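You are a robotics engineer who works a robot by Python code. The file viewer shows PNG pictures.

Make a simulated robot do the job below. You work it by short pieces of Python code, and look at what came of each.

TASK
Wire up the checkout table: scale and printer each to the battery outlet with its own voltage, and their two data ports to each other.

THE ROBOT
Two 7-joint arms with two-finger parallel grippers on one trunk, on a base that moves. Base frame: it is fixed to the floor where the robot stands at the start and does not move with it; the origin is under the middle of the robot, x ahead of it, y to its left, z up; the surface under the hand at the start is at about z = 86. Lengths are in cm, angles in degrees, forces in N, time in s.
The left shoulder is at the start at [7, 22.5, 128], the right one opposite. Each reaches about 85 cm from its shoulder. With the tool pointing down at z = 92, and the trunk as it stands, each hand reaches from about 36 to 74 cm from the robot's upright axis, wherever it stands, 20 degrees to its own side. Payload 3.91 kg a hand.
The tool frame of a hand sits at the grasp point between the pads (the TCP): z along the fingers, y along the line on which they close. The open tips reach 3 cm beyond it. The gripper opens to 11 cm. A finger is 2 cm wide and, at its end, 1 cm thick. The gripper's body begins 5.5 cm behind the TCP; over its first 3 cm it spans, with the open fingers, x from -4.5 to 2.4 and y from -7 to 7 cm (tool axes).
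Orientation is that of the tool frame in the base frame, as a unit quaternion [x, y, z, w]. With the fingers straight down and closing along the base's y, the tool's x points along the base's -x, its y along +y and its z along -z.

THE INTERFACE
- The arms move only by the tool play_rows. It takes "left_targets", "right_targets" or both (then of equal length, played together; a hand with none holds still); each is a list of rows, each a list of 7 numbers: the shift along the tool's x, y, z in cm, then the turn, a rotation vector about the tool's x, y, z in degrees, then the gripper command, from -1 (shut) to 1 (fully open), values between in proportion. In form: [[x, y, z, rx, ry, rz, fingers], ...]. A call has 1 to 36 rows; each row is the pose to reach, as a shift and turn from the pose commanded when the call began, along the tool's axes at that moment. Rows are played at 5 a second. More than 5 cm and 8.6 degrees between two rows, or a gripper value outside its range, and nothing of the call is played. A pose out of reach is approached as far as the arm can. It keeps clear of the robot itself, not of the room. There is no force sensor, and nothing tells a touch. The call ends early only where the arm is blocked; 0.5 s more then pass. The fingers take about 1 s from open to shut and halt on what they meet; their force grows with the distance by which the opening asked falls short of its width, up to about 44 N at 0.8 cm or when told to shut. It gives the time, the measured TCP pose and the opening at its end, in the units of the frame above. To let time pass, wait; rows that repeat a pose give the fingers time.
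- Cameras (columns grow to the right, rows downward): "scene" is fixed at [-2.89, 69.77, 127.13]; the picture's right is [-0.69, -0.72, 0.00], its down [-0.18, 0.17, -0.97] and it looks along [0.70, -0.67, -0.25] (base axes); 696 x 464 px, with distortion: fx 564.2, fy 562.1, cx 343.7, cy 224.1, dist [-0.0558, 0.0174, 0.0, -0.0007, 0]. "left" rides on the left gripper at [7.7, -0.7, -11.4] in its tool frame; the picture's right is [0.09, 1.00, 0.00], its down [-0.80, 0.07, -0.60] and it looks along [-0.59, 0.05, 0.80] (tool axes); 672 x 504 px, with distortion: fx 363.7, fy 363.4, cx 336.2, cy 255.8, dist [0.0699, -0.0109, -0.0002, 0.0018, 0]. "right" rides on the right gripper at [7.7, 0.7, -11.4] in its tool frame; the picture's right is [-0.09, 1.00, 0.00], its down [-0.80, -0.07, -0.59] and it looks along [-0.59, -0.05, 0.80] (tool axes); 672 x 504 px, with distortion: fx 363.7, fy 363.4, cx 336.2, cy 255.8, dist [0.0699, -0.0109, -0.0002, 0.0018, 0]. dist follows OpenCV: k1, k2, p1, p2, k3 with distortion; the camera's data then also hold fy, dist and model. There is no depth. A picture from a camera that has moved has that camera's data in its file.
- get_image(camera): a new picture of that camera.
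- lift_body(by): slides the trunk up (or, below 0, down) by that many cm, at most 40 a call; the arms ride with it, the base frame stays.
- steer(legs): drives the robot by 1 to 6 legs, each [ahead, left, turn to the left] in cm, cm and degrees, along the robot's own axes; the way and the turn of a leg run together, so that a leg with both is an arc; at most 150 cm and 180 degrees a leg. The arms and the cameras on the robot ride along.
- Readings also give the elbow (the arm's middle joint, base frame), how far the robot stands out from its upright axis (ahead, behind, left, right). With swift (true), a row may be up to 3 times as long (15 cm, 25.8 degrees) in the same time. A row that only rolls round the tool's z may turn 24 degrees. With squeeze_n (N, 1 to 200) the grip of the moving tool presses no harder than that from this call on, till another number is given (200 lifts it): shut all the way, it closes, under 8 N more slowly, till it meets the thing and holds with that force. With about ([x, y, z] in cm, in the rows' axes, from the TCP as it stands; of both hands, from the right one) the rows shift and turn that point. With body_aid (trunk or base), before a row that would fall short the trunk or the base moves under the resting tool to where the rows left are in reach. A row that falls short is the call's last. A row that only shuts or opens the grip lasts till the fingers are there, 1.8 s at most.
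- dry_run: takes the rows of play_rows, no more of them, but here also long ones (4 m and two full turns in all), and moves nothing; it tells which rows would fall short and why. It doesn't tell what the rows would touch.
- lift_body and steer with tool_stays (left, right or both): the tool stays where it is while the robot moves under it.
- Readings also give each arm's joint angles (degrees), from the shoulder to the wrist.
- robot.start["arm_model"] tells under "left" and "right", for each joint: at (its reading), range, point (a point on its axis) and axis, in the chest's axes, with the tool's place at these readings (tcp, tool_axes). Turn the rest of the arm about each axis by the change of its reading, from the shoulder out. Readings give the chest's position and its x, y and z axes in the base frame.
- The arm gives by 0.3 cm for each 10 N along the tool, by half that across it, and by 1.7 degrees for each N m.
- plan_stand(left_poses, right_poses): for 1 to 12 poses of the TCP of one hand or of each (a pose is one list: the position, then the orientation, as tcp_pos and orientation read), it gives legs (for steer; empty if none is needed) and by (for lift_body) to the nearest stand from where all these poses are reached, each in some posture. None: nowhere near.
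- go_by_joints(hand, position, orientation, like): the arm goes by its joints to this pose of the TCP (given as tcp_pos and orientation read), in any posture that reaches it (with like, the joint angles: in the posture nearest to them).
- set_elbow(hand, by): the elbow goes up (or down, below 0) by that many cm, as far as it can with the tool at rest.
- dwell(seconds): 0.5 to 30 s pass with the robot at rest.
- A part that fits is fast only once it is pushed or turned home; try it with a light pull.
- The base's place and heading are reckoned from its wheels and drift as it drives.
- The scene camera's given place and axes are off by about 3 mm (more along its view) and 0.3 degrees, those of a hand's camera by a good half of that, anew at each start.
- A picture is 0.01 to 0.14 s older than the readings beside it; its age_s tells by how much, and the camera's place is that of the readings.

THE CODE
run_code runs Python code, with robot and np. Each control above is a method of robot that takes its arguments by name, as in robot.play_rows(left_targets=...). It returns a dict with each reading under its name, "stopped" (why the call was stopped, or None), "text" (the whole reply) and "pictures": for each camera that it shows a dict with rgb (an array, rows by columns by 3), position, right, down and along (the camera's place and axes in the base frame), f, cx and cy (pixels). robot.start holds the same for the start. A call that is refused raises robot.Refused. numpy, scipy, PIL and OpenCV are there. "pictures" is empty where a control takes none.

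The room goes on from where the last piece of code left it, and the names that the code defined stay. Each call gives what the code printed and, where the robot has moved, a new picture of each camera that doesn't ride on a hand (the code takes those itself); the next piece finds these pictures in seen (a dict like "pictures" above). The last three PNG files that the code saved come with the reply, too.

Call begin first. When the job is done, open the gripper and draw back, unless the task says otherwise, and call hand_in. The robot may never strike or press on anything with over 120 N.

Request:
begin()

```text
The code runs in /workdir/runs/start0.
t: 0.0
left_tcp_pos: [39.9, 31.8, 127.83]
left_orientation: [0.0, 1.0, 0.0, 0.0]
left_grip_width: 11.0
left_joint angles: [-4.1, 142.9, 23.6, 108.6, -81.3, 54.0, 126.9]
left_elbow: [10.85, 39.95, 152.09]
right_tcp_pos: [36.89, -7.37, 129.91]
right_orientation: [0.0, 1.0, 0.0, -0.001]
right_grip_width: 11.01
right_joint angles: [154.1, 23.5, -109.3, 107.1, -83.7, 57.6, 166.4]
right_elbow: [19.82, -32.76, 153.2]
trunk travel left (down, up): [-77.5, 16.5]
robot x, y, heading: [0.03, 0.17, 0.0]
stands out: [45.2, 26.5, 48.0, 39.4]
chest position: [0.47, 0.14, 128.01]
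chest axes: [[1.0, 0.0, -0.003], [0.0, 1.0, -0.0009], [0.003, 0.0009, 1.0]]
at 0 s; pictures: scene
```

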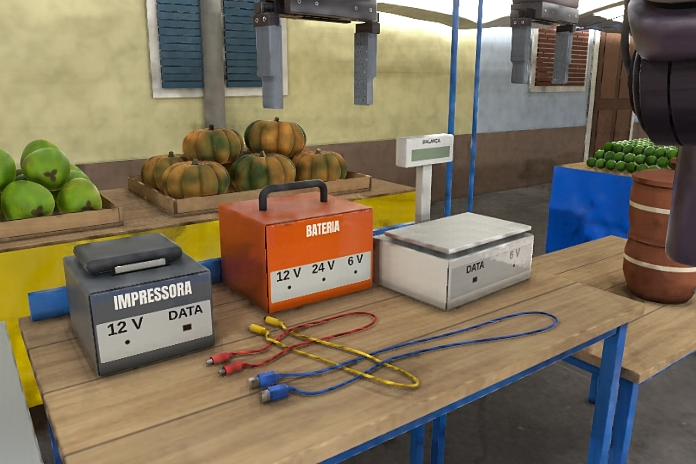

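```python
from PIL import Image
import cv2, json
print({k:v for k,v in robot.start.items() if k not in('pictures',)})
def save(p,name,scale=1):
    im=Image.fromarray(p['rgb'])
    if scale!=1: im=im.resize((int(im.width*scale),int(im.height*scale)),Image.LANCZOS)
    im.save(name)
for c in ['left','right']:
    r=robot.get_image(camera=c)
    p=r['pictures'][c]
    print({k:v for k,v in p.items() if k!='rgb'})
    save(p,c+'.png')
p=robot.start['pictures']['scene']
save(p,'scene.png',2)
```

```text
{'stopped': None, 'text': 't: 0.0\nleft_tcp_pos: [39.9, 31.8, 127.83]\nleft_orientation: [0.0, 1.0, 0.0, 0.0]\nleft_grip_width: 11.0\nleft_joint angles: [-4.1, 142.9, 23.6, 108.6, -81.3, 54.0, 126.9]\nleft_elbow: [10.85, 39.95, 152.09]\nright_tcp_pos: [36.89, -7.37, 129.91]\nright_orientation: [0.0, 1.0, 0.0, -0.001]\nright_grip_width: 11.01\nright_joint angles: [154.1, 23.5, -109.3, 107.1, -83.7, 57.6, 166.4]\nright_elbow: [19.82, -32.76, 153.2]\ntrunk travel left (down, up): [-77.5, 16.5]\nrobot x, y, heading: [0.03, 0.17, 0.0]\nstands out: [45.2, 26.5, 48.0, 39.4]\nchest position: [0.47, 0.14, 128.01]\nchest axes: [[1.0, 0.0, -0.003], [0.0, 1.0, -0.0009], [0.003, 0.0009, 1.0]]', 't': 0.0, 'left_tcp_pos': [39.9, 31.8, 127.83], 'left_orientation': [0.0, 1.0, 0.0, 0.0], 'left_grip_width': 11.0, 'left_joint angles': [-4.1, 142.9, 23.6, 108.6, -81.3, 54.0, 126.9], 'left_elbow': [10.85, 39.95, 152.09], 'right_tcp_pos': [36.89, -7.37, 129.91], 'right_orientation': [0.0, 1.0, 0.0, -0.001], 'right_grip_width': 11.01, 'right_joint angles': [154.1, 23.5, -109.3, 107.1, -83.7, 57.6, 166.4], 'right_elbow': [19.82, -32.76, 153.2], 'trunk travel left (down, up)': [-77.5, 16.5], 'robot x, y, heading': [0.03, 0.17, 0.0], 'stands out': [45.2, 26.5, 48.0, 39.4], 'chest position': [0.47, 0.14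, 128.01], 'chest axes': [[1.0, 0.0, -0.003], [0.0, 1.0, -0.0009], [0.003, 0.0009, 1.0]], 'arm_model': {'left': {'at': [-4.05, 142.87, 23.65, 108.64, -81.34, 54.03, 126.88], 'range': [[-66.0, 170.0], [-23.0, 147.0], [-147.0, 147.0], [2.0, 144.0], [-84.0, 84.0], [-115.0, 115.0], [-172.0, 172.0]], 'point': [[6.62, 15.39, 0.05], [6.62, 22.39, 0.06], [7.1, 27.81, 7.22], [10.1, 39.84, 24.3], [35.43, 26.64, 23.51], [39.09, 31.5, 19.13], [39.12, 31.51, 13.63]], 'axis': [[0.0, -1.0, -0.0009], [0.9977, 0.0001, -0.0677], [-0.0539, -0.6029, -0.796], [0.3627, 0.7309, -0.5781], [-0.3484, -0.469, -0.8116], [-0.7998, 0.6002, -0.0035], [-0.0051, -0.001, 1.0]], 'slides': [False, False, False, False, False, False, False], 'tcp': [39.19, 31.52, 0.13], 'tool_axes': [[-1.0, 0.0001, -0.0051], [0.0001, 1.0, 0.001], [0.0051, 0.001, -1.0]]}, 'right': {'at': [154.06, 23.49, -109.29, 107.09, -83.71, 57.57, 166.44], 'range': [[-66.0, 170.0], [-23.0, 147.0], [-147.0, 147.0], [2.0, 144.0], [-84.0, 84.0], [-115.0, 115.0], [-172.0, 172.0]], 'point': [[6.62, -15.61, 0.03], [6.62, -22.61, 0.02], [10.21, -26.21, 7.45], [19.5, -32.86, 25.18], [29.76, -6.19, 25.29], [35.93, -7.67, 21.3], [35.96, -7.66, 15.8]], 'axis': [[0.0, -1.0, -0.0009], [0.9005, 0.0004, -0.4348], [0.3988, -0.3993, 0.8256], [-0.7927, 0.3025, 0.5292], [0.5167, -0.1273, 0.8467], [0.2347, 0.9721, 0.0029], [0.0055, 0.0017, -1.0]], 'slides': [False, False, False, False, False, False, False], 'tcp': [36.04, -7.64, 2.3], 'tool_axes': [[-1.0, 0.0002, -0.0055], [0.0002, 1.0, 0.0017], [0.0055, 0.0017, -1.0]]}}}
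{'position': array([ 32.4 ,  31.05, 139.2 ]), 'right': array([-0.0864,  0.9962, -0.0027]), 'down': array([0.8   , 0.0709, 0.5958]), 'along': array([ 0.5938,  0.0493, -0.8032]), 'f': 363.7, 'cx': 336.2, 'cy': 255.8, 'fy': 363.4, 'dist': array([ 0.0699, -0.0109, -0.0002,  0.0018,  0.    ]), 'model': 'radial', 'age_s': 0.042}
{'position': array([ 29.01,  -6.77, 141.52]), 'right': array([8.93e-02, 9.96e-01, 9.00e-04]), 'down': array([ 0.8014, -0.0724,  0.5937]), 'along': array([ 0.5914, -0.0523, -0.8047]), 'f': 363.7, 'cx': 336.2, 'cy': 255.8, 'fy': 363.4, 'dist': array([ 0.0699, -0.0109, -0.0002,  0.0018,  0.    ]), 'model': 'radial', 'age_s': 0.055}
at 0 s; pictures: left.png, right.png, scene.png
```

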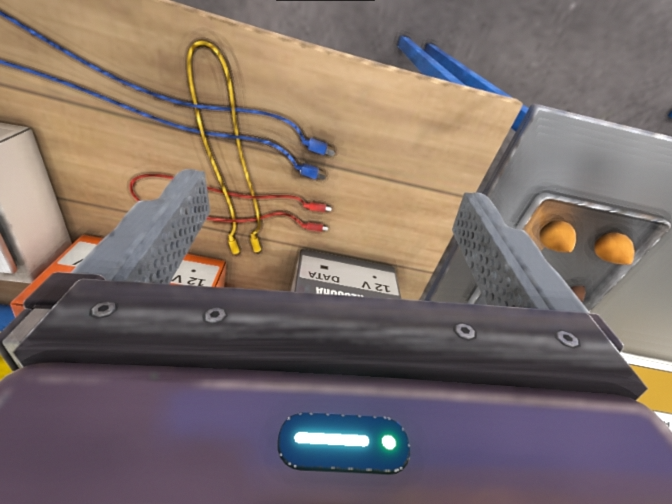

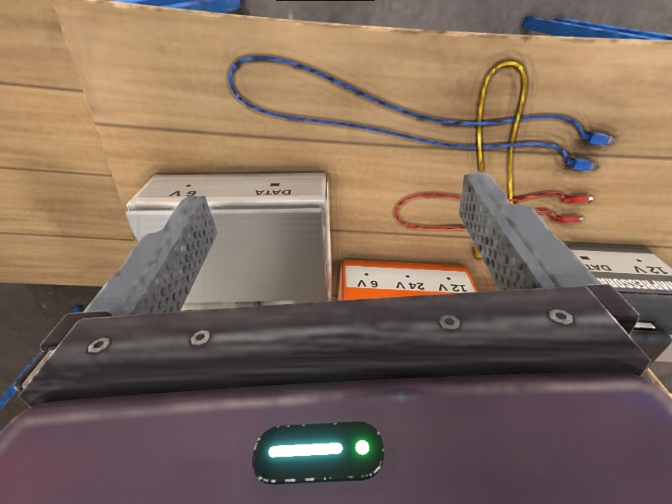

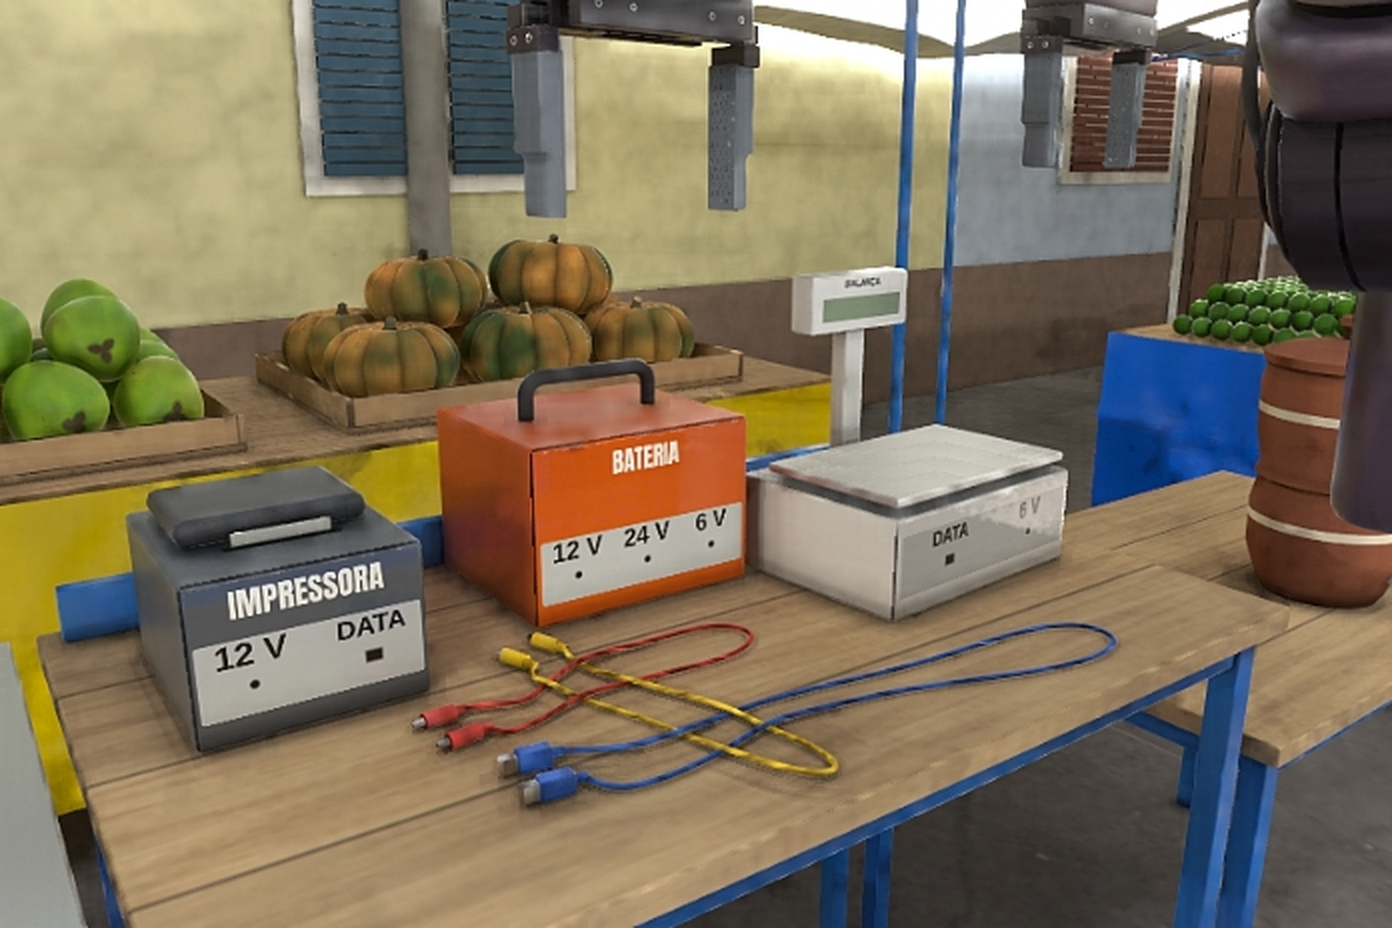

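```python
from scipy.spatial.transform import Rotation as R, Slerp
np.set_printoptions(precision=2,suppress=True)
def K(p): return np.array([[p['f'],0,p['cx']],[0,p.get('fy',p['f']),p['cy']],[0,0,1.]])
def Rc(p): return np.array([p['right'],p['down'],p['along']],float).T
def ray(p,uv):
    n=cv2.undistortPoints(np.array([[uv]],float),K(p),np.array(p['dist'],float))[0,0]
    d=Rc(p)@np.array([n[0],n[1],1]); return np.array(p['position'],float),d/np.linalg.norm(d)
def onz(p,uv,z):
    o,d=ray(p,uv); return o+d*(z-o[2])/d[2]
def onplane(p,uv,p0,n):
    o,d=ray(p,uv); return o+d*((np.array(p0)-o)@n)/(d@n)
def proj(p,X):
    X=np.atleast_2d(np.array(X,float)); c=(X-np.array(p['position']))@Rc(p)
    uv,_=cv2.projectPoints(c,np.zeros(3),np.zeros(3),K(p),np.array(p['dist'],float)); return uv[:,0,:].squeeze()
def tri(obs):
    A=np.zeros((3,3));b=np.zeros(3)
    rs=[ray(p,uv) for p,uv in obs]
    for o,d in rs:
        M=np.eye(3)-np.outer(d,d);A+=M;b+=M@o
    X=np.linalg.solve(A,b)
    return X,[float(np.round(np.linalg.norm(np.cross(X-o,d)),2)) for o,d in rs]
def img(c): return robot.get_image(camera=c)['pictures'][c]
def crop(p,box,name,s=4,grid=True):
    from PIL import ImageDraw
    x0,y0,x1,y1=[int(v) for v in box]
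    im=Image.fromarray(p['rgb']).crop((x0,y0,x1,y1)).resize(((x1-x0)*s,(y1-y0)*s),Image.BICUBIC)
    if grid:
        d=ImageDraw.Draw(im); st=10 if (x1-x0)<=160 else 20
        for x in range((x0//st+1)*st,x1,st):
            X=(x-x0+.5)*s; d.line([(X,0),(X,8)],fill=(255,255,0)); d.text((X-8,9),str(x),fill=(255,255,0))
        for y in range((y0//st+1)*st,y1,st):
            Y=(y-y0+.5)*s; d.line([(0,Y),(8,Y)],fill=(255,255,0)); d.text((10,Y-5),str(y),fill=(255,255,0))
    im.save(name); return im
S0=robot.start['pictures']['scene']; L0=img('left'); R0=img('right')
print({k:v for k,v in S0.items() if k!='rgb'})
print('pr12',tri([(S0,(127.3,342)),(L0,(375,276))]))
print('prD',tri([(S0,(187,327.3)),(L0,(323,266)),(R0,(586,257))]))
print('b12',tri([(S0,(289,287)),(L0,(193,271)),(R0,(448,279))]))
print('b24',tri([(S0,(323.5,279)),(R0,(407,276))]))
print('b6',tri([(S0,(355.5,271.5)),(R0,(366,274))]))
print('sD',tri([(S0,(474.5,279.5)),(R0,(275,184))]))
print('s6',tri([(S0,(513.5,265.3)),(R0,(189,185))]))
print('red1',tri([(S0,(220,358)),(L0,(314,227)),(R0,(568,219))]))
print('red2',tri([(S0,(232,368)),(L0,(316,207)),(R0,(578,198))]))
print('blue1',tri([(S0,(266,379)),(L0,(310,172)),(R0,(582,164))]))
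print('blue2',tri([(S0,(278,392)),(L0,(318,147)),(R0,(600,139))]))
print('y1',tri([(S0,(258,329)),(L0,(256,243))]))
print('y2',tri([(S0,(273,322)),(L0,(234,245))]))
```

```text
{'position': array([ -2.89,  69.77, 127.13]), 'right': array([-0.69, -0.72,  0.  ]), 'down': array([-0.18,  0.17, -0.97]), 'along': array([ 0.7 , -0.67, -0.25]), 'f': 564.2, 'cx': 343.7, 'cy': 224.1, 'fy': 562.1, 'dist': array([-0.06,  0.02,  0.  , -0.  ,  0.  ]), 'model': 'radial', 'age_s': 0.094}
pr12 (array([72.21, 41.18, 90.55]), [0.09, 0.09])
prD (array([70.85, 32.17, 90.43]), [0.27, 0.18, 0.17])
b12 (array([74.01,  9.87, 90.3 ]), [0.28, 0.04, 0.24])
b24 (array([72.75,  2.48, 90.31]), [0.33, 0.33])
b6 (array([71.58, -4.94, 90.35]), [0.33, 0.33])
sD (array([ 52.58, -18.02,  90.41]), [0.35, 0.35])
s6 (array([ 51.67, -30.89,  90.51]), [0.4, 0.4])
red1 (array([65.59, 29.97, 86.4 ]), [0.21, 0.06, 0.27])
red2 (array([61.65, 30.27, 86.46]), [0.27, 0.17, 0.3])
blue1 (array([55.48, 28.89, 86.74]), [0.1, 0.15, 0.24])
blue2 (array([51.51, 29.92, 86.94]), [0.02, 0.08, 0.06])
y1 (array([69.66, 20.15, 86.83]), [0.09, 0.09])
y2 (array([70.64, 16.27, 86.58]), [0.13, 0.13])
at 0 s; pictures: none, as the robot has not moved
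```

```python
st=dict(robot.start); grip={'left':1.0,'right':1.0}
def upd(r):
    for k,v in r.items():
        if k not in('pictures','text'): st[k]=v
    if r.get('stopped'): print('STOPPED:',r['stopped'])
    return r
def pose(h): return np.array(st[h+'_tcp_pos'],float),R.from_quat(st[h+'_orientation'])
cmd={h:pose(h) for h in('left','right')}
def ori(yaw,a,flip=False,roll=0):
    y_,a_=np.radians(yaw),np.radians(a); hh=np.array([np.cos(y_),np.sin(y_),0]);Z=np.array([0,0,1.])
    z=np.sin(a_)*hh-np.cos(a_)*Z; x=-np.cos(a_)*hh-np.sin(a_)*Z
    if flip: x=-x
    M=R.from_matrix(np.array([x,np.cross(z,x),z]).T)
    return R.from_rotvec(hh*np.radians(roll))*M
def path(p0,r0,wps,step=3.5,rot=7.5):
    out=[]
    for p1,r1 in wps:
        p1=np.array(p1,float); dv=(r1*r0.inv()).as_rotvec()
        n=max(1,int(np.ceil(max(np.linalg.norm(p1-p0)/step,np.degrees(np.linalg.norm(dv))/rot))))
        for i in range(1,n+1):
            out.append((p0+(p1-p0)*i/n,R.from_rotvec(dv*i/n)*r0))
        p0,r0=p1,r1
    return out
def torows(p0,r0,ps,g):
    return [[float(v) for v in list(r0.inv().apply(p-p0))+list(np.degrees((r0.inv()*r).as_rotvec()))]+[float(g)] for p,r in ps]
def show(h):
    p,r=pose(h); M=r.as_matrix()
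    print(h,'t',st['t'],'pos',p,'z',M[:,2],'y',M[:,1],'grip',st[h+'_grip_width'],'J',st[h+'_joint angles'],'elbow',st[h+'_elbow'])
def dry(h,wps):
    p0,r0=pose(h); ps=path(p0,r0,wps,step=15,rot=25)
    r=robot.dry_run(**{h+'_targets':torows(p0,r0,ps,grip[h])}); print(r['text']); return r
def move(h,wps,step=3.5,rot=7.5,g=None,quiet=False,fromcmd=False,**kw):
    if g is not None: grip[h]=g
    p0,r0=cmd[h] if fromcmd else pose(h)
    ps=path(p0,r0,wps,step,rot)
    while ps:
        ch,ps=ps[:36],ps[36:]
        r=upd(robot.play_rows(**{h+'_targets':torows(p0,r0,ch,grip[h])},**kw))
        p0,r0=ch[-1]; cmd[h]=(p0,r0)
        if r.get('stopped'): print(r['text']); cmd[h]=pose(h); break
    if not quiet:
        show(h); p,rr=pose(h); print('  err',p-np.array(wps[-1][0]),np.degrees((rr*wps[-1][1].inv()).as_rotvec()))
    return r
for uv in [(150,2),(330,48),(520,100),(430,280)]: print(onz(L0,uv,86))
for uv in [(60,2),(400,25),(670,45),(130,200)]: print(onz(R0,uv,86))
dry('left',[([54,27,104],ori(0,0))])
```

```text
[36.83  9.39 86.  ]
[39.29 30.69 86.  ]
[43.43 56.74 86.  ]
[75.87 52.58 86.  ]
[ 28.84 -40.27  86.  ]
[34.29  0.9  86.  ]
[40.41 34.81 86.  ]
[ 55.15 -43.73  86.  ]
every row is in reach
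at 0 s; pictures: scene
```

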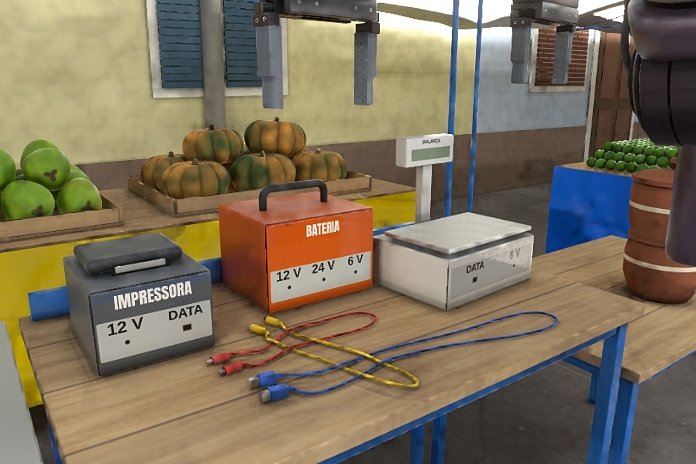

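```python
move('left',[([55,25,101],ori(0,0))])
L1=img('left')
def up(p,name,s=2,rot=True):
    im=Image.fromarray(p['rgb']).resize((p['rgb'].shape[1]*s,p['rgb'].shape[0]*s),Image.BICUBIC); im.save(name)
crop(L1,(0,0,672,330),'a.png',2)
```

```text
left t 3.2 pos [ 54.96  24.87 101.08] z [ 0. -0. -1.] y [ 0.  1. -0.] grip 11.0 J [-63.6, 146.2, 46.4, 86.9, -62.9, 23.1, 140.2] elbow [30.8, 37.94, 137.92]
  err [-0.04 -0.13  0.08] [-0.11  0.    0.  ]
at 3 s; pictures: scene, a.png
```

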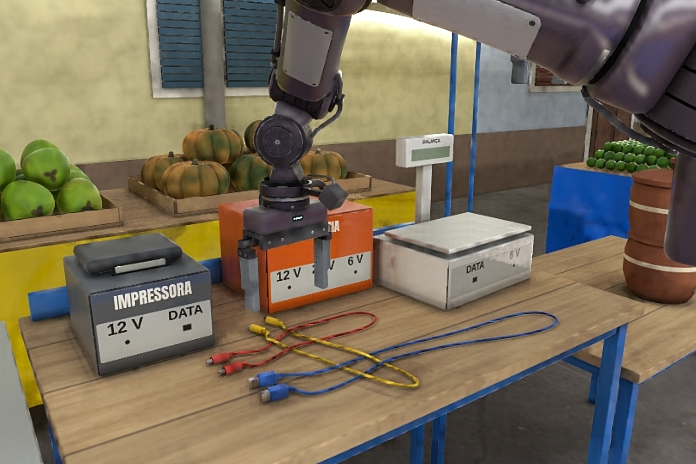

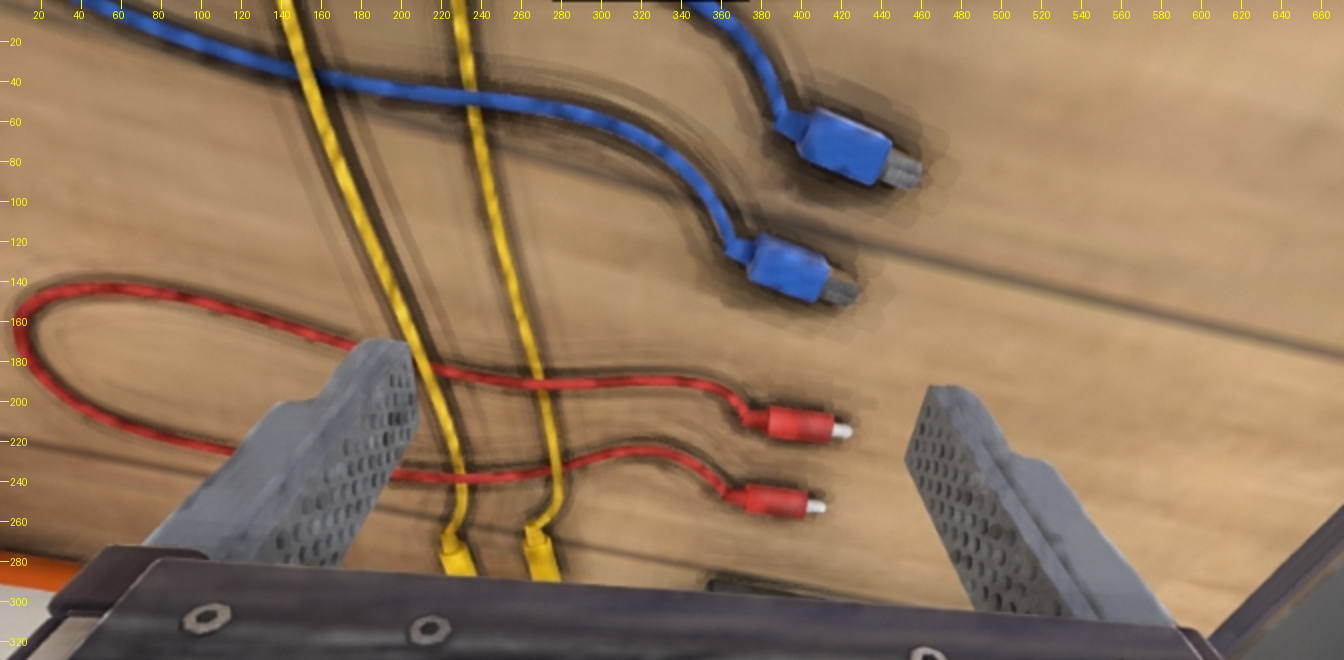

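```python
move('left',[([48,17,99],ori(0,0))])
L2=img('left')
crop(L2,(150,0,520,300),'a.png',4)
move('left',[([62,18,101],ori(0,8))])
L3=img('left')
crop(L3,(150,0,520,300),'b.png',4)
```

```text
left t 4.6 pos [47.89 17.16 98.87] z [ 0.  0. -1.] y [0. 1. 0.] grip 11.0 J [-66.0, 146.5, 53.2, 103.5, -63.2, 14.0, 156.9] elbow [31.03, 37.61, 137.24]
  err [-0.11  0.16 -0.13] [0. 0. 0.]
left t 5.3 pos [47.9  17.18 98.87] z [ 0. -0. -1.] y [ 0.  1. -0.] grip 11.0 J [-66.0, 146.5, 53.2, 103.4, -63.2, 14.1, 156.8] elbow [31.03, 37.61, 137.24]
  err [-14.1   -0.82  -2.13] [-0.11  8.   -0.01]
at 5 s; pictures: scene, a.png, b.png
```

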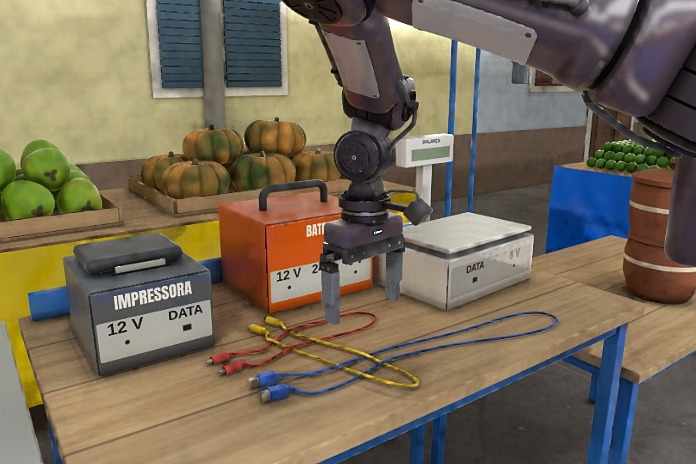

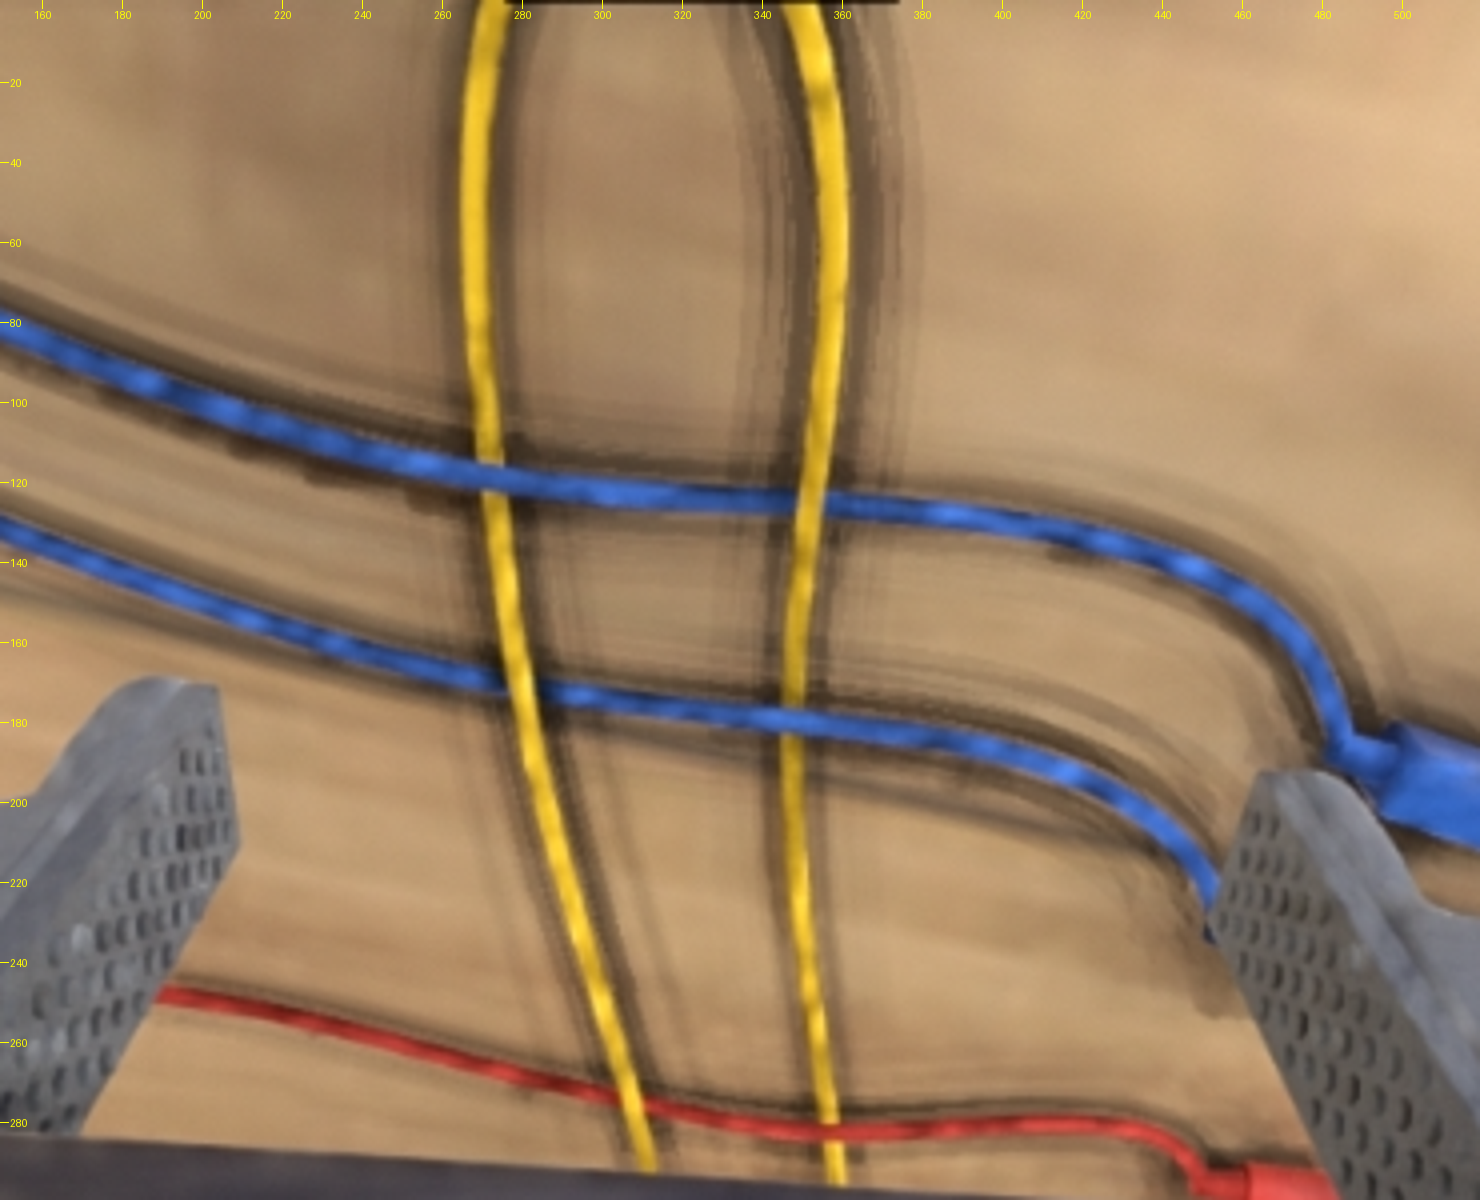

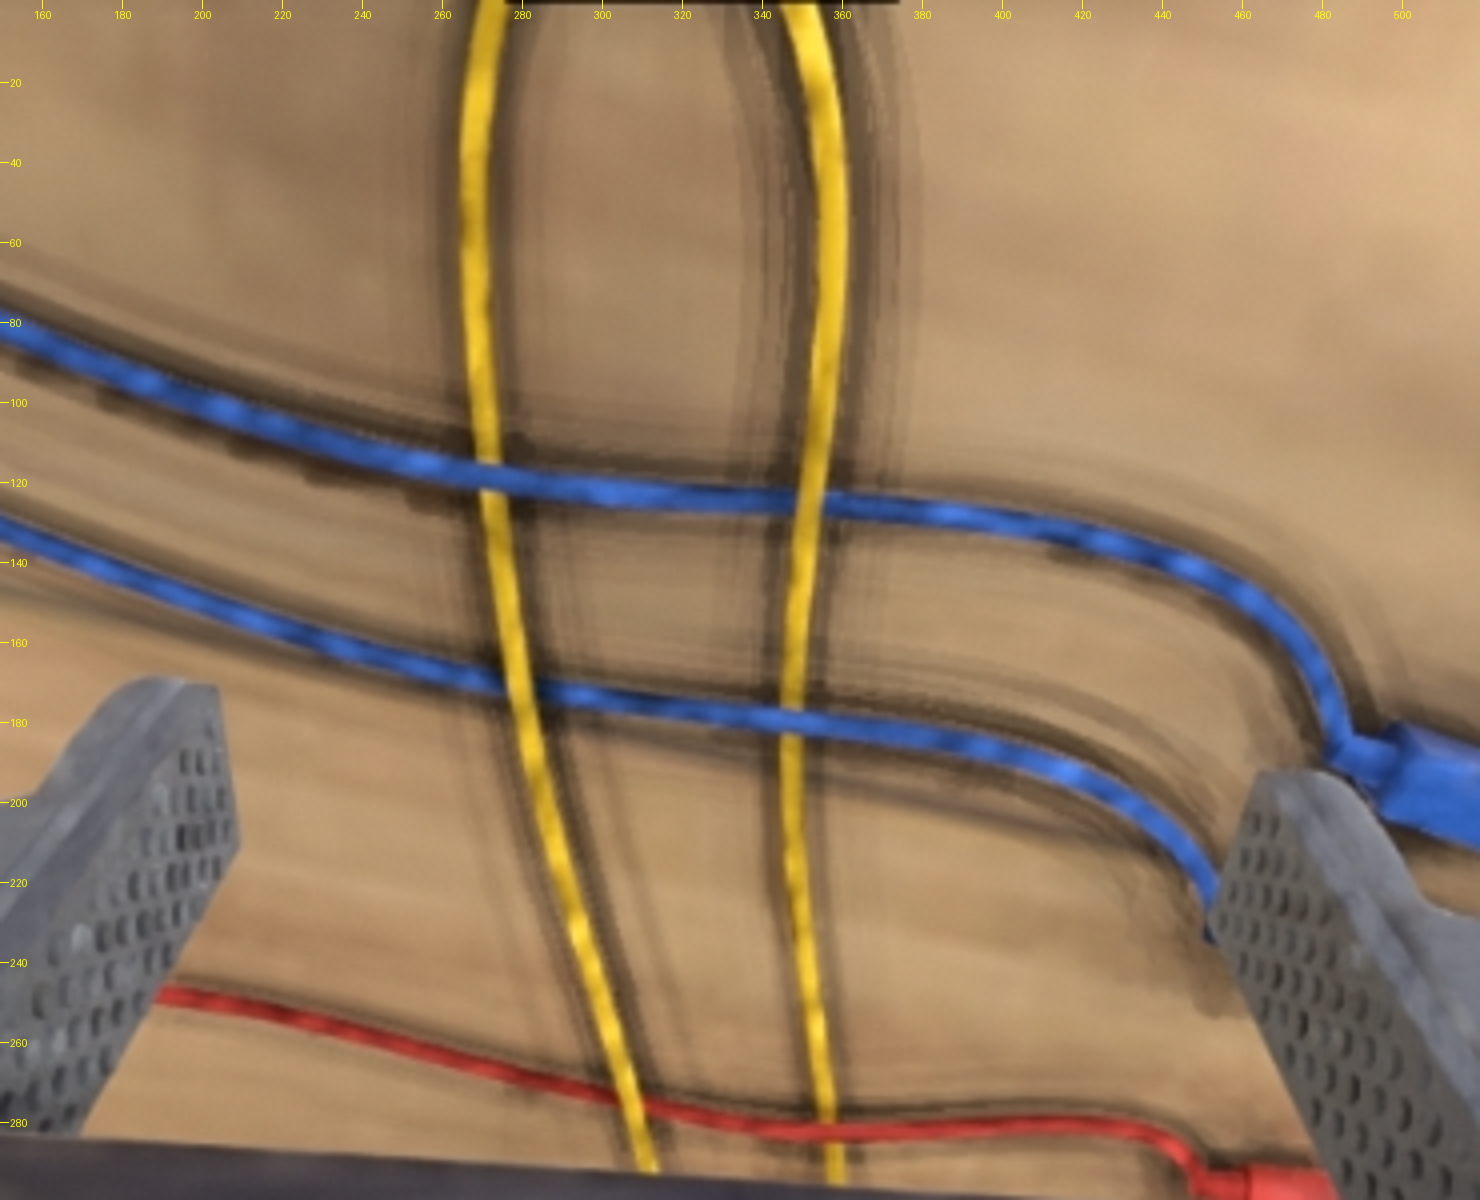

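```python
import time
from scipy.optimize import least_squares
AM=robot.start['arm_model']
def fk(h,q,full=False,chest=None):
    m=AM[h]; Rm=np.eye(3); t=np.zeros(3); pts=[]
    for i in range(7):
        a=np.array(m['axis'][i]);a=a/np.linalg.norm(a);p=np.array(m['point'][i])
        pts.append(Rm@p+t)
        Ri=cv2.Rodrigues(a*np.radians(q[i]-m['at'][i]))[0]
        t=Rm@(p-Ri@p)+t; Rm=Rm@Ri
    P=Rm@np.array(m['tcp'])+t; T=Rm@np.array(m['tool_axes']).T
    C=np.array(st['chest axes']).T; c=np.array(st['chest position'] if chest is None else chest)
    if full: return C@P+c,C@T,[C@p+c for p in pts]
    return C@P+c,C@T
def ik(h,p,r,q0,chest=None,w=0.002,mid=0.0):
    rg=np.array(AM[h]['range']); M=r.as_matrix(); q0=np.clip(np.array(q0,float),rg[:,0]+1.01,rg[:,1]-1.01)
    c=rg.mean(1); hw=(rg[:,1]-rg[:,0])/2
    def f(q):
        P,T=fk(h,q,chest=chest); return np.r_[P-p,30*cv2.Rodrigues(T@M.T)[0].ravel(),w*(q-q0),mid*((q-c)/hw)**5]
    s=least_squares(f,q0,bounds=(rg[:,0]+1,rg[:,1]-1),max_nfev=60)
    e=np.linalg.norm(s.fun[:6]); return s.x,e,np.min(np.minimum(s.x-rg[:,0],rg[:,1]-s.x))
def ikall(h,p,r,n=14,chest=None):
    rg=np.array(AM[h]['range']); rs=np.random.RandomState(0); out=[]
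    for i in range(n):
        q,e,m=ik(h,np.array(p,float),r,rs.uniform(rg[:,0],rg[:,1]),chest,w=0.0,mid=0.1)
        if e<0.3 and not any(np.abs(q-o[0]).max()<8 for o in out): out.append((q,e,m))
    out.sort(key=lambda o:-o[2])
    for q,e,m in out: print('   q',q.round(0),'margin %.0f'%m,'elbow',fk(h,q,True,chest)[2][3].round(0))
    return out
print(fk('left',st['left_joint angles']),st['chest position'])
t0=time.time()
for nm,h,p,r in [('YL','left',[68,20,89.3],ori(10,30)),('R1','left',[65.6,28.7,89.3],ori(85,30)),('R1 vert','left',[65.6,30,89.3],ori(85,0)),('b6','left',[68,-4.4,92.6],ori(-9,30)),('b6','right',[68,-4.4,92.6],ori(-9,30)),('R1','right',[65.6,28.7,89.3],ori(85,30)),('s6','right',[48,-30.6,92.6],ori(-4,30)),('s6','left',[48,-30.6,92.6],ori(-4,30)),('p12','left',[69,41.7,92.6],ori(-9,30))]:
    print(nm,h); ikall(h,p,r,8)
print(time.time()-t0)
def clen(p,pts,z=86.3):
    X=np.array([onz(p,u,z) for u in pts]); return np.linalg.norm(np.diff(X,axis=0),axis=1).sum()
print('red',clen(L1,[(371,208),(355,191),(270,191),(215,184),(175,172),(100,149),(55,143),(20,148),(10,165),(20,188),(60,213),(120,226),(200,237),(260,237),(320,224),(345,230),(363,247)]))
print('yellow',clen(L0,[(233,233),(233,215),(215,165),(197,115),(190,65),(192,48),(203,42),(218,52),(230,85),(236,135),(250,190),(258,220),(255,232)]))
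print('blue',clen(R0,[(586,134),(570,119),(520,120),(450,124),(400,110),(330,80),(280,60),(245,59),(231,75),(238,98),(270,115),(350,126),(440,146),(520,146),(555,146),(568,160)]))
```

```text
(array([47.75, 16.95, 99.16]), array([[-1.,  0.,  0.],
       [ 0.,  1., -0.],
       [-0., -0., -1.]])) [0.58, 0.02, 127.94]
YL left
   q [ 35.  15. -23.  69. -29. -66.  58.] margin 38 elbow [ 25.  30. 105.]
   q [ 67.  30. -79.  63. -52. -34. 118.] margin 32 elbow [ 32.  36. 118.]
   q [ 29.   6. -14.  71.  -2. -70.  24.] margin 29 elbow [ 23.  25. 103.]
R1 left
   q [ 51.  12. -29.  44. -33. -91. 128.] margin 24 elbow [ 31.  28. 111.]
   q [ 52.  -0. -30.  31.  56. -83.  47.] margin 23 elbow [ 32.  21. 111.]
   q [ 46.  12. -31.  49.  -1. -93. 100.] margin 22 elbow [ 30.  27. 109.]
R1 vert left
   q [ 46.   4.   3.  47.  13. -93.  67.] margin 22 elbow [ 30.  25. 109.]
   q [ 45.   5.   5.  47.   1. -93.  77.] margin 22 elbow [ 30.  25. 108.]
   q [  86.   12. -139.   27.  -58.   41. -156.] margin 8 elbow [ 37.  27. 124.]
b6 left
   q [ 52.  -4. -43.  51. -35. -62.  67.] margin 19 elbow [ 32.  19. 111.]
   q [ 48.  -5. -39.  53. -27. -65.  56.] margin 18 elbow [ 30.  18. 109.]
b6 right
   q [ 48.   4. -41.  60. -36. -70.  81.] margin 27 elbow [ 31. -24. 109.]
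   q [ 64.   8. -64.  53. -57. -52. 115.] margin 27 elbow [ 34. -25. 115.]
   q [ 44.   3. -37.  62. -26. -73.  68.] margin 26 elbow [ 29. -23. 108.]
R1 right
s6 right
   q [ 49.  74. -69. 116. -51. -36. 120.] margin 28 elbow [ 15. -51. 122.]
   q [ -0.  -4.  27. 115. -61. -80.  40.] margin 19 elbow [  9. -22.  98.]
   q [  5.  53. -11. 114. -66. -48. 103.] margin 18 elbow [ 11. -46. 110.]
s6 left
p12 left
   q [ 73.  48. -85.  50. -48.   0.  82.] margin 36 elbow [ 28.  43. 122.]
   q [ 41.   4.  33.  59.  -4. -74. -37.] margin 27 elbow [ 28.  26. 107.]
5.741301536560059
red 58.5079904923237
yellow 58.44774059884115
blue 108.07545029148586
at 5 s; pictures: none, as the robot has not moved
```

```python
def move(h,wps,step=3.5,rot=7.5,g=None,quiet=False,fromcmd=False,**kw):
    if g is not None: grip[h]=g
    p0,r0=cmd[h] if fromcmd else pose(h)
    ps=path(p0,r0,wps,step,rot)
    while ps:
        ch,ps=ps[:36],ps[36:]
        r=upd(robot.play_rows(**{h+'_targets':torows(p0,r0,ch,grip[h])},**kw))
        p0,r0=ch[-1]; cmd[h]=(p0,r0)
        p,rr=pose(h)
        if r.get('stopped') or np.linalg.norm(p-p0)>1.5 or (rr*r0.inv()).magnitude()>0.08:
            print('!!!',r['text']); cmd[h]=pose(h); raise RuntimeError('move fell short')
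    if not quiet:
        show(h); p,rr=pose(h); print('  err',p-np.array(wps[-1][0]),np.degrees((rr*wps[-1][1].inv()).as_rotvec()))
    return r
def gbj(h,p,r,like=None):
    kw={} if like is None else {'like':[float(v) for v in like]}
    rr=upd(robot.go_by_joints(hand=h,position=[float(v) for v in p],orientation=[float(v) for v in r.as_quat()],**kw)); cmd[h]=pose(h); show(h); return rr
dry('left',[([46,26,122],ori(0,0))])
o=ikall('left',[52,32,120],ori(0,25))
o=ikall('right',[45,-25,122],ori(0,25))
```

```text
every row is in reach
   q [-19. 128.  29. 111. -61.  17. 139.] margin 19 elbow [ 15.  45. 146.]
   q [ 144.   62. -126.  109.  -76.    9.  134.] margin 8 elbow [ 17.  48. 140.]
   q [-12. 129.  38. 127. -66.  20. 155.] margin 17 elbow [ 13. -45. 147.]
at 5 s; pictures: scene
```

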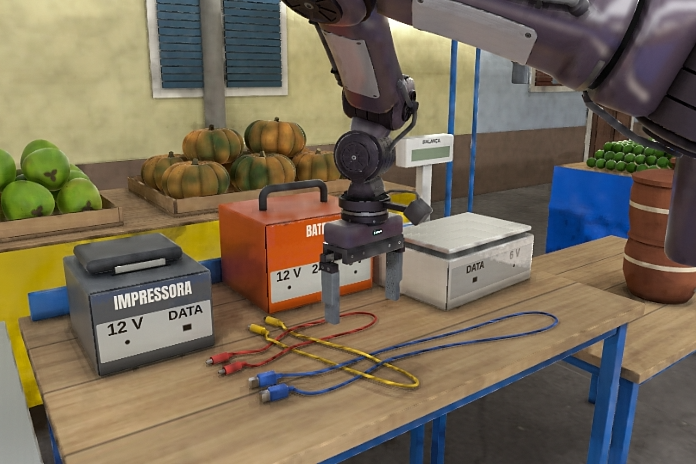

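```python
move('left',[([46,28,120],ori(0,0))])
q,e,m=ik('left',np.array([58,32,114.]),ori(0,30),[90,45,-90,80,-55,-20,110],mid=0.1); print(q,e,m)
try:
    r=gbj('left',[58,32,114.],ori(0,30),q)
except robot.Refused as ex: print('refused',ex)
```

```text
left t 7.2 pos [ 45.92  28.04 120.  ] z [ 0. -0. -1.] y [ 0.  1. -0.] grip 11.0 J [-26.1, 139.3, 37.5, 105.1, -76.7, 41.2, 137.6] elbow [18.89, 41.09, 148.29]
  err [-0.08  0.04  0.  ] [-0.23 -0.11  0.  ]
[106.86  62.9  -94.35  99.72 -75.11  -8.54 125.94] 0.0007482748820527829 8.894962968429795
left t 12.2 pos [ 57.93  32.07 113.97] z [ 0.5   0.   -0.87] y [-0.  1. -0.] grip 11.0 J [102.7, 63.5, -88.8, 100.5, -77.2, -10.2, 125.8] elbow [21.83, 48.57, 131.58]
at 12 s; pictures: scene
```

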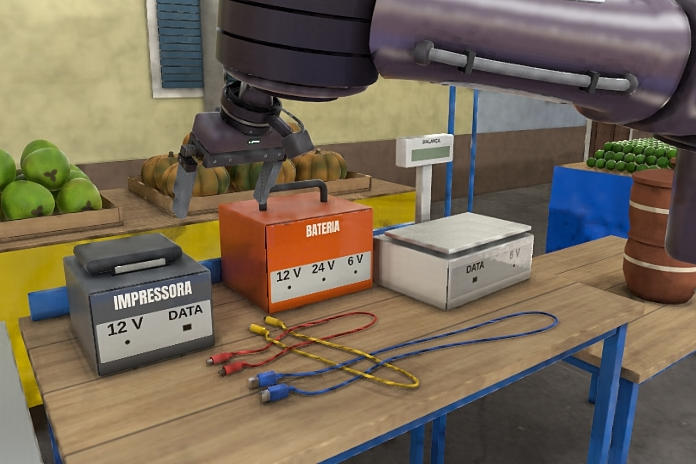

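```python
move('left',[([63,37.5,95],ori(-9,30))])
P1=img('left'); crop(P1,(150,60,520,300),'a.png',4)
move('left',[([65,32,94],ori(-9,30))])
P2=img('left'); crop(P2,(220,80,460,260),'b.png',6)
```

```text
left t 14.6 pos [63.29 37.49 94.99] z [ 0.5  -0.08 -0.86] y [ 0.16  0.99 -0.  ] grip 11.0 J [83.7, 60.5, -99.9, 80.1, -44.3, -5.9, 99.0] elbow [23.36, 47.48, 125.78]
  err [ 0.29 -0.01 -0.01] [-0.05 -0.13 -0.16]
left t 15.5 pos [64.97 31.83 94.05] z [ 0.5  -0.08 -0.86] y [ 0.16  0.99 -0.  ] grip 11.0 J [81.8, 53.4, -98.3, 78.7, -44.9, -9.9, 103.2] elbow [26.17, 45.59, 124.9]
  err [-0.03 -0.17  0.05] [-0.06 -0.24 -0.16]
at 15 s; pictures: scene, a.png, b.png
```

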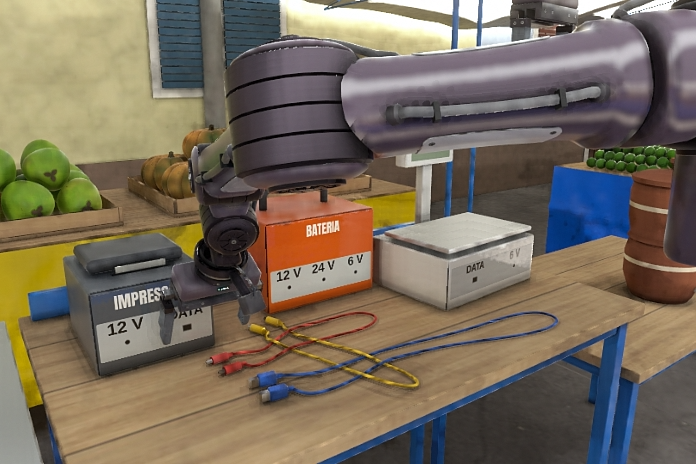

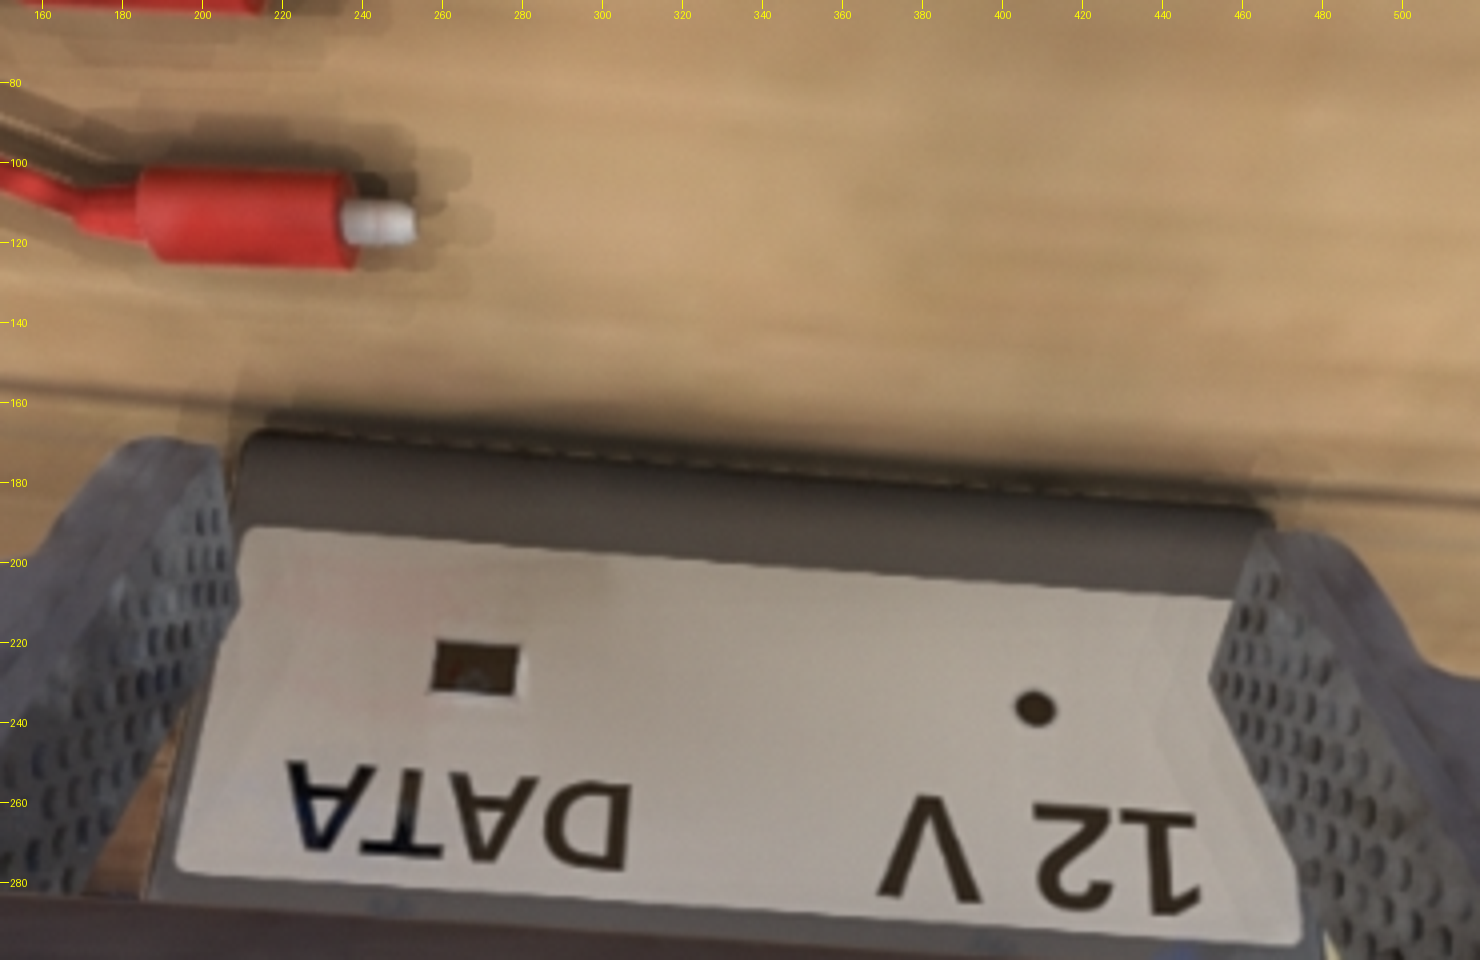

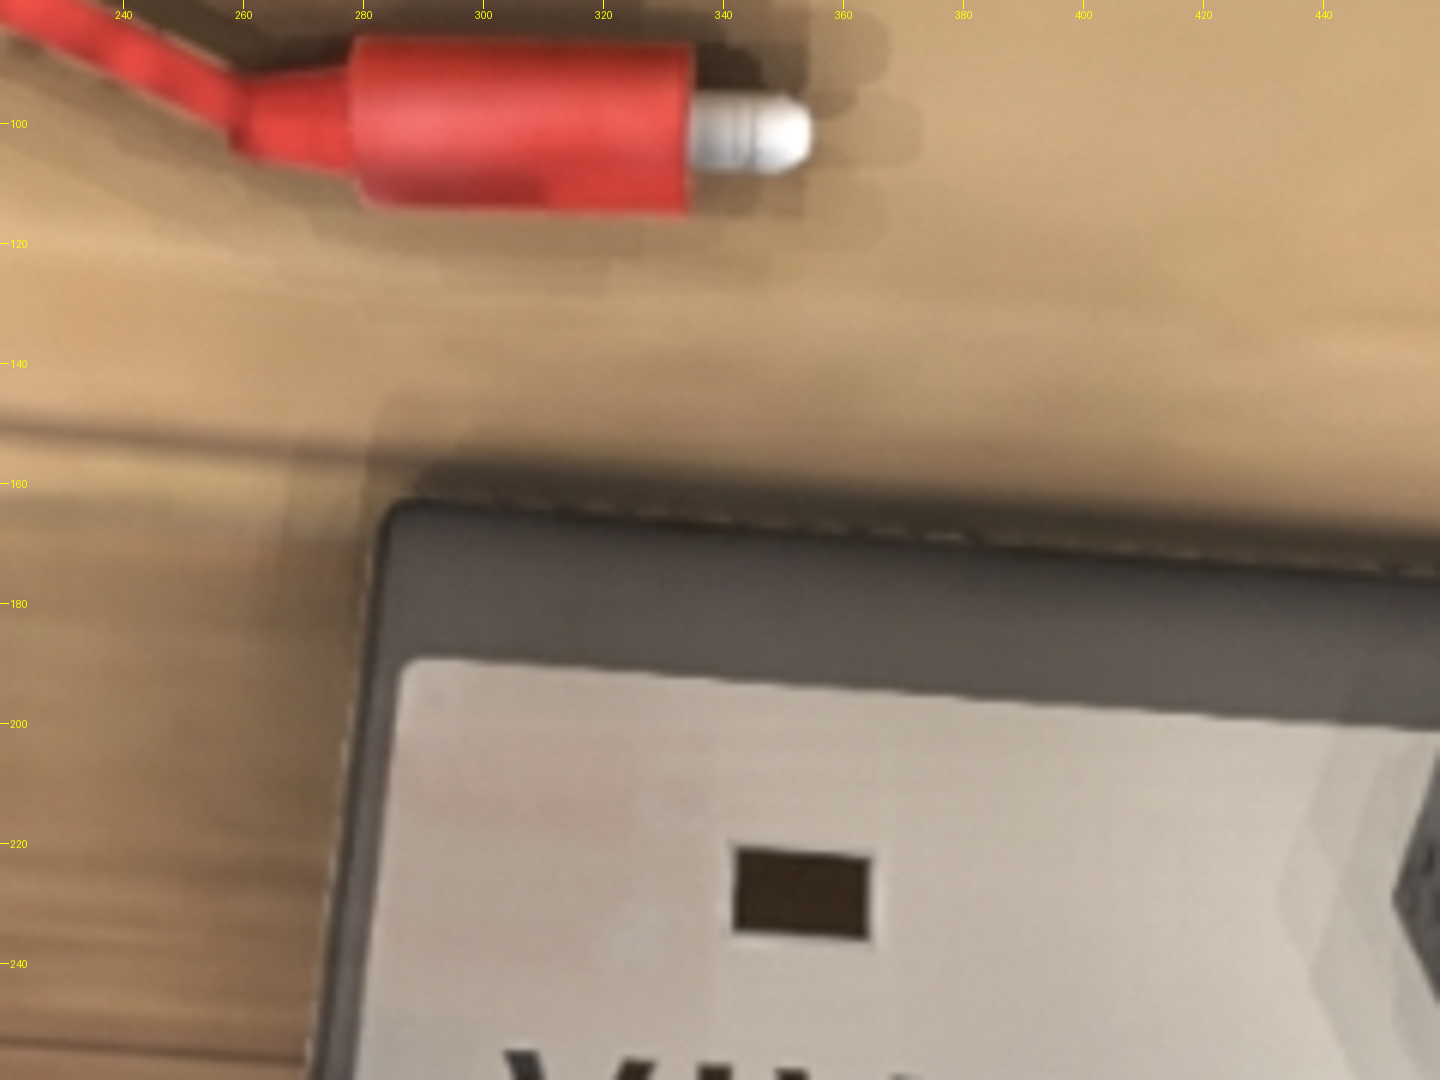

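```python
from scipy import ndimage as ndi
def blob(p,uv,w=16):
    g=p['rgb'].astype(float).mean(2); x,y=int(round(uv[0])),int(round(uv[1]))
    if x-w<0 or y-w<0 or x+w>=g.shape[1] or y+w>=g.shape[0]: return None
    a=g[y-w:y+w+1,x-w:x+w+1]; bg=np.percentile(a,75); lo=np.percentile(a[w//2:-w//2,w//2:-w//2],2)
    lab,n=ndi.label(a<(bg+lo)/2)
    if n==0: return None
    cs=np.array(ndi.center_of_mass(lab>0,lab,range(1,n+1))); i=np.argmin(np.linalg.norm(cs-w,axis=1))+1
    m=ndi.binary_dilation(lab==i,iterations=1); W=np.clip((bg-a)/(bg-lo),0,0.75)*m; W=np.clip(W-0.2,0,None)
    cy,cx=ndi.center_of_mass(W); return np.array([x-w+cx,y-w+cy]),int((lab==i).sum())
SK={'p12':[72.21,41.18,90.5],'pD':[70.85,32.17,90.45],'b12':[74.01,9.87,90.4],'b24':[72.75,2.48,90.4],'b6':[71.58,-4.94,90.4],'sD':[52.58,-18.02,90.4],'s6':[51.67,-30.89,90.5]}
def shot(h):
    p=img(h); p['tcp']=pose(h); p['hand']=h; return p
views={}
P1['hand']=P2['hand']='left'
views['P1']=P1;views['P2']=P2
move('left',[([64,42,94],ori(-9,35))],quiet=True); views['P3']=shot('left')
move('left',[([64,38,96],ori(-28,30))],quiet=True); views['P4']=shot('left')
move('left',[([64,35,97],ori(15,20))],quiet=True); views['P5']=shot('left')
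move('left',[([66,20,96],ori(5,20))],quiet=True); views['Y1']=shot('left')
move('left',[([66,8,96],ori(-9,30))],quiet=True); views['B1']=shot('left')
move('left',[([64,1,98],ori(-20,25))]); views['B2']=shot('left')
def sheet(names,name):
    ims=[]
    for n in names:
        p=views[n]; a=p['rgb'][:320].copy()
        for k,X in SK.items():
            if (np.array(X)-p['position'])@p['along']>5:
                u=proj(p,X)
                if np.abs(u).max()<2000: cv2.circle(a,(int(u[0]),int(u[1])),14,(0,255,0),1)
        ims.append(a)
    if len(ims)%2: ims.append(ims[0]*0)
    Image.fromarray(np.vstack([np.hstack(ims[i:i+2]) for i in range(0,len(ims),2)])).save(name)
sheet(['P3','P4','P5','Y1','B1','B2'],'a.png')
```

```text
left t 24.2 pos [63.9   1.   98.04] z [ 0.4  -0.14 -0.9 ] y [0.34 0.94 0.  ] grip 11.0 J [87.8, 14.4, -98.0, 70.0, -60.1, -14.1, 123.2] elbow [36.35, 27.86, 126.65]
  err [-0.1   0.    0.04] [ 0.1  -0.49 -0.02]
at 24 s; pictures: scene, a.png
```

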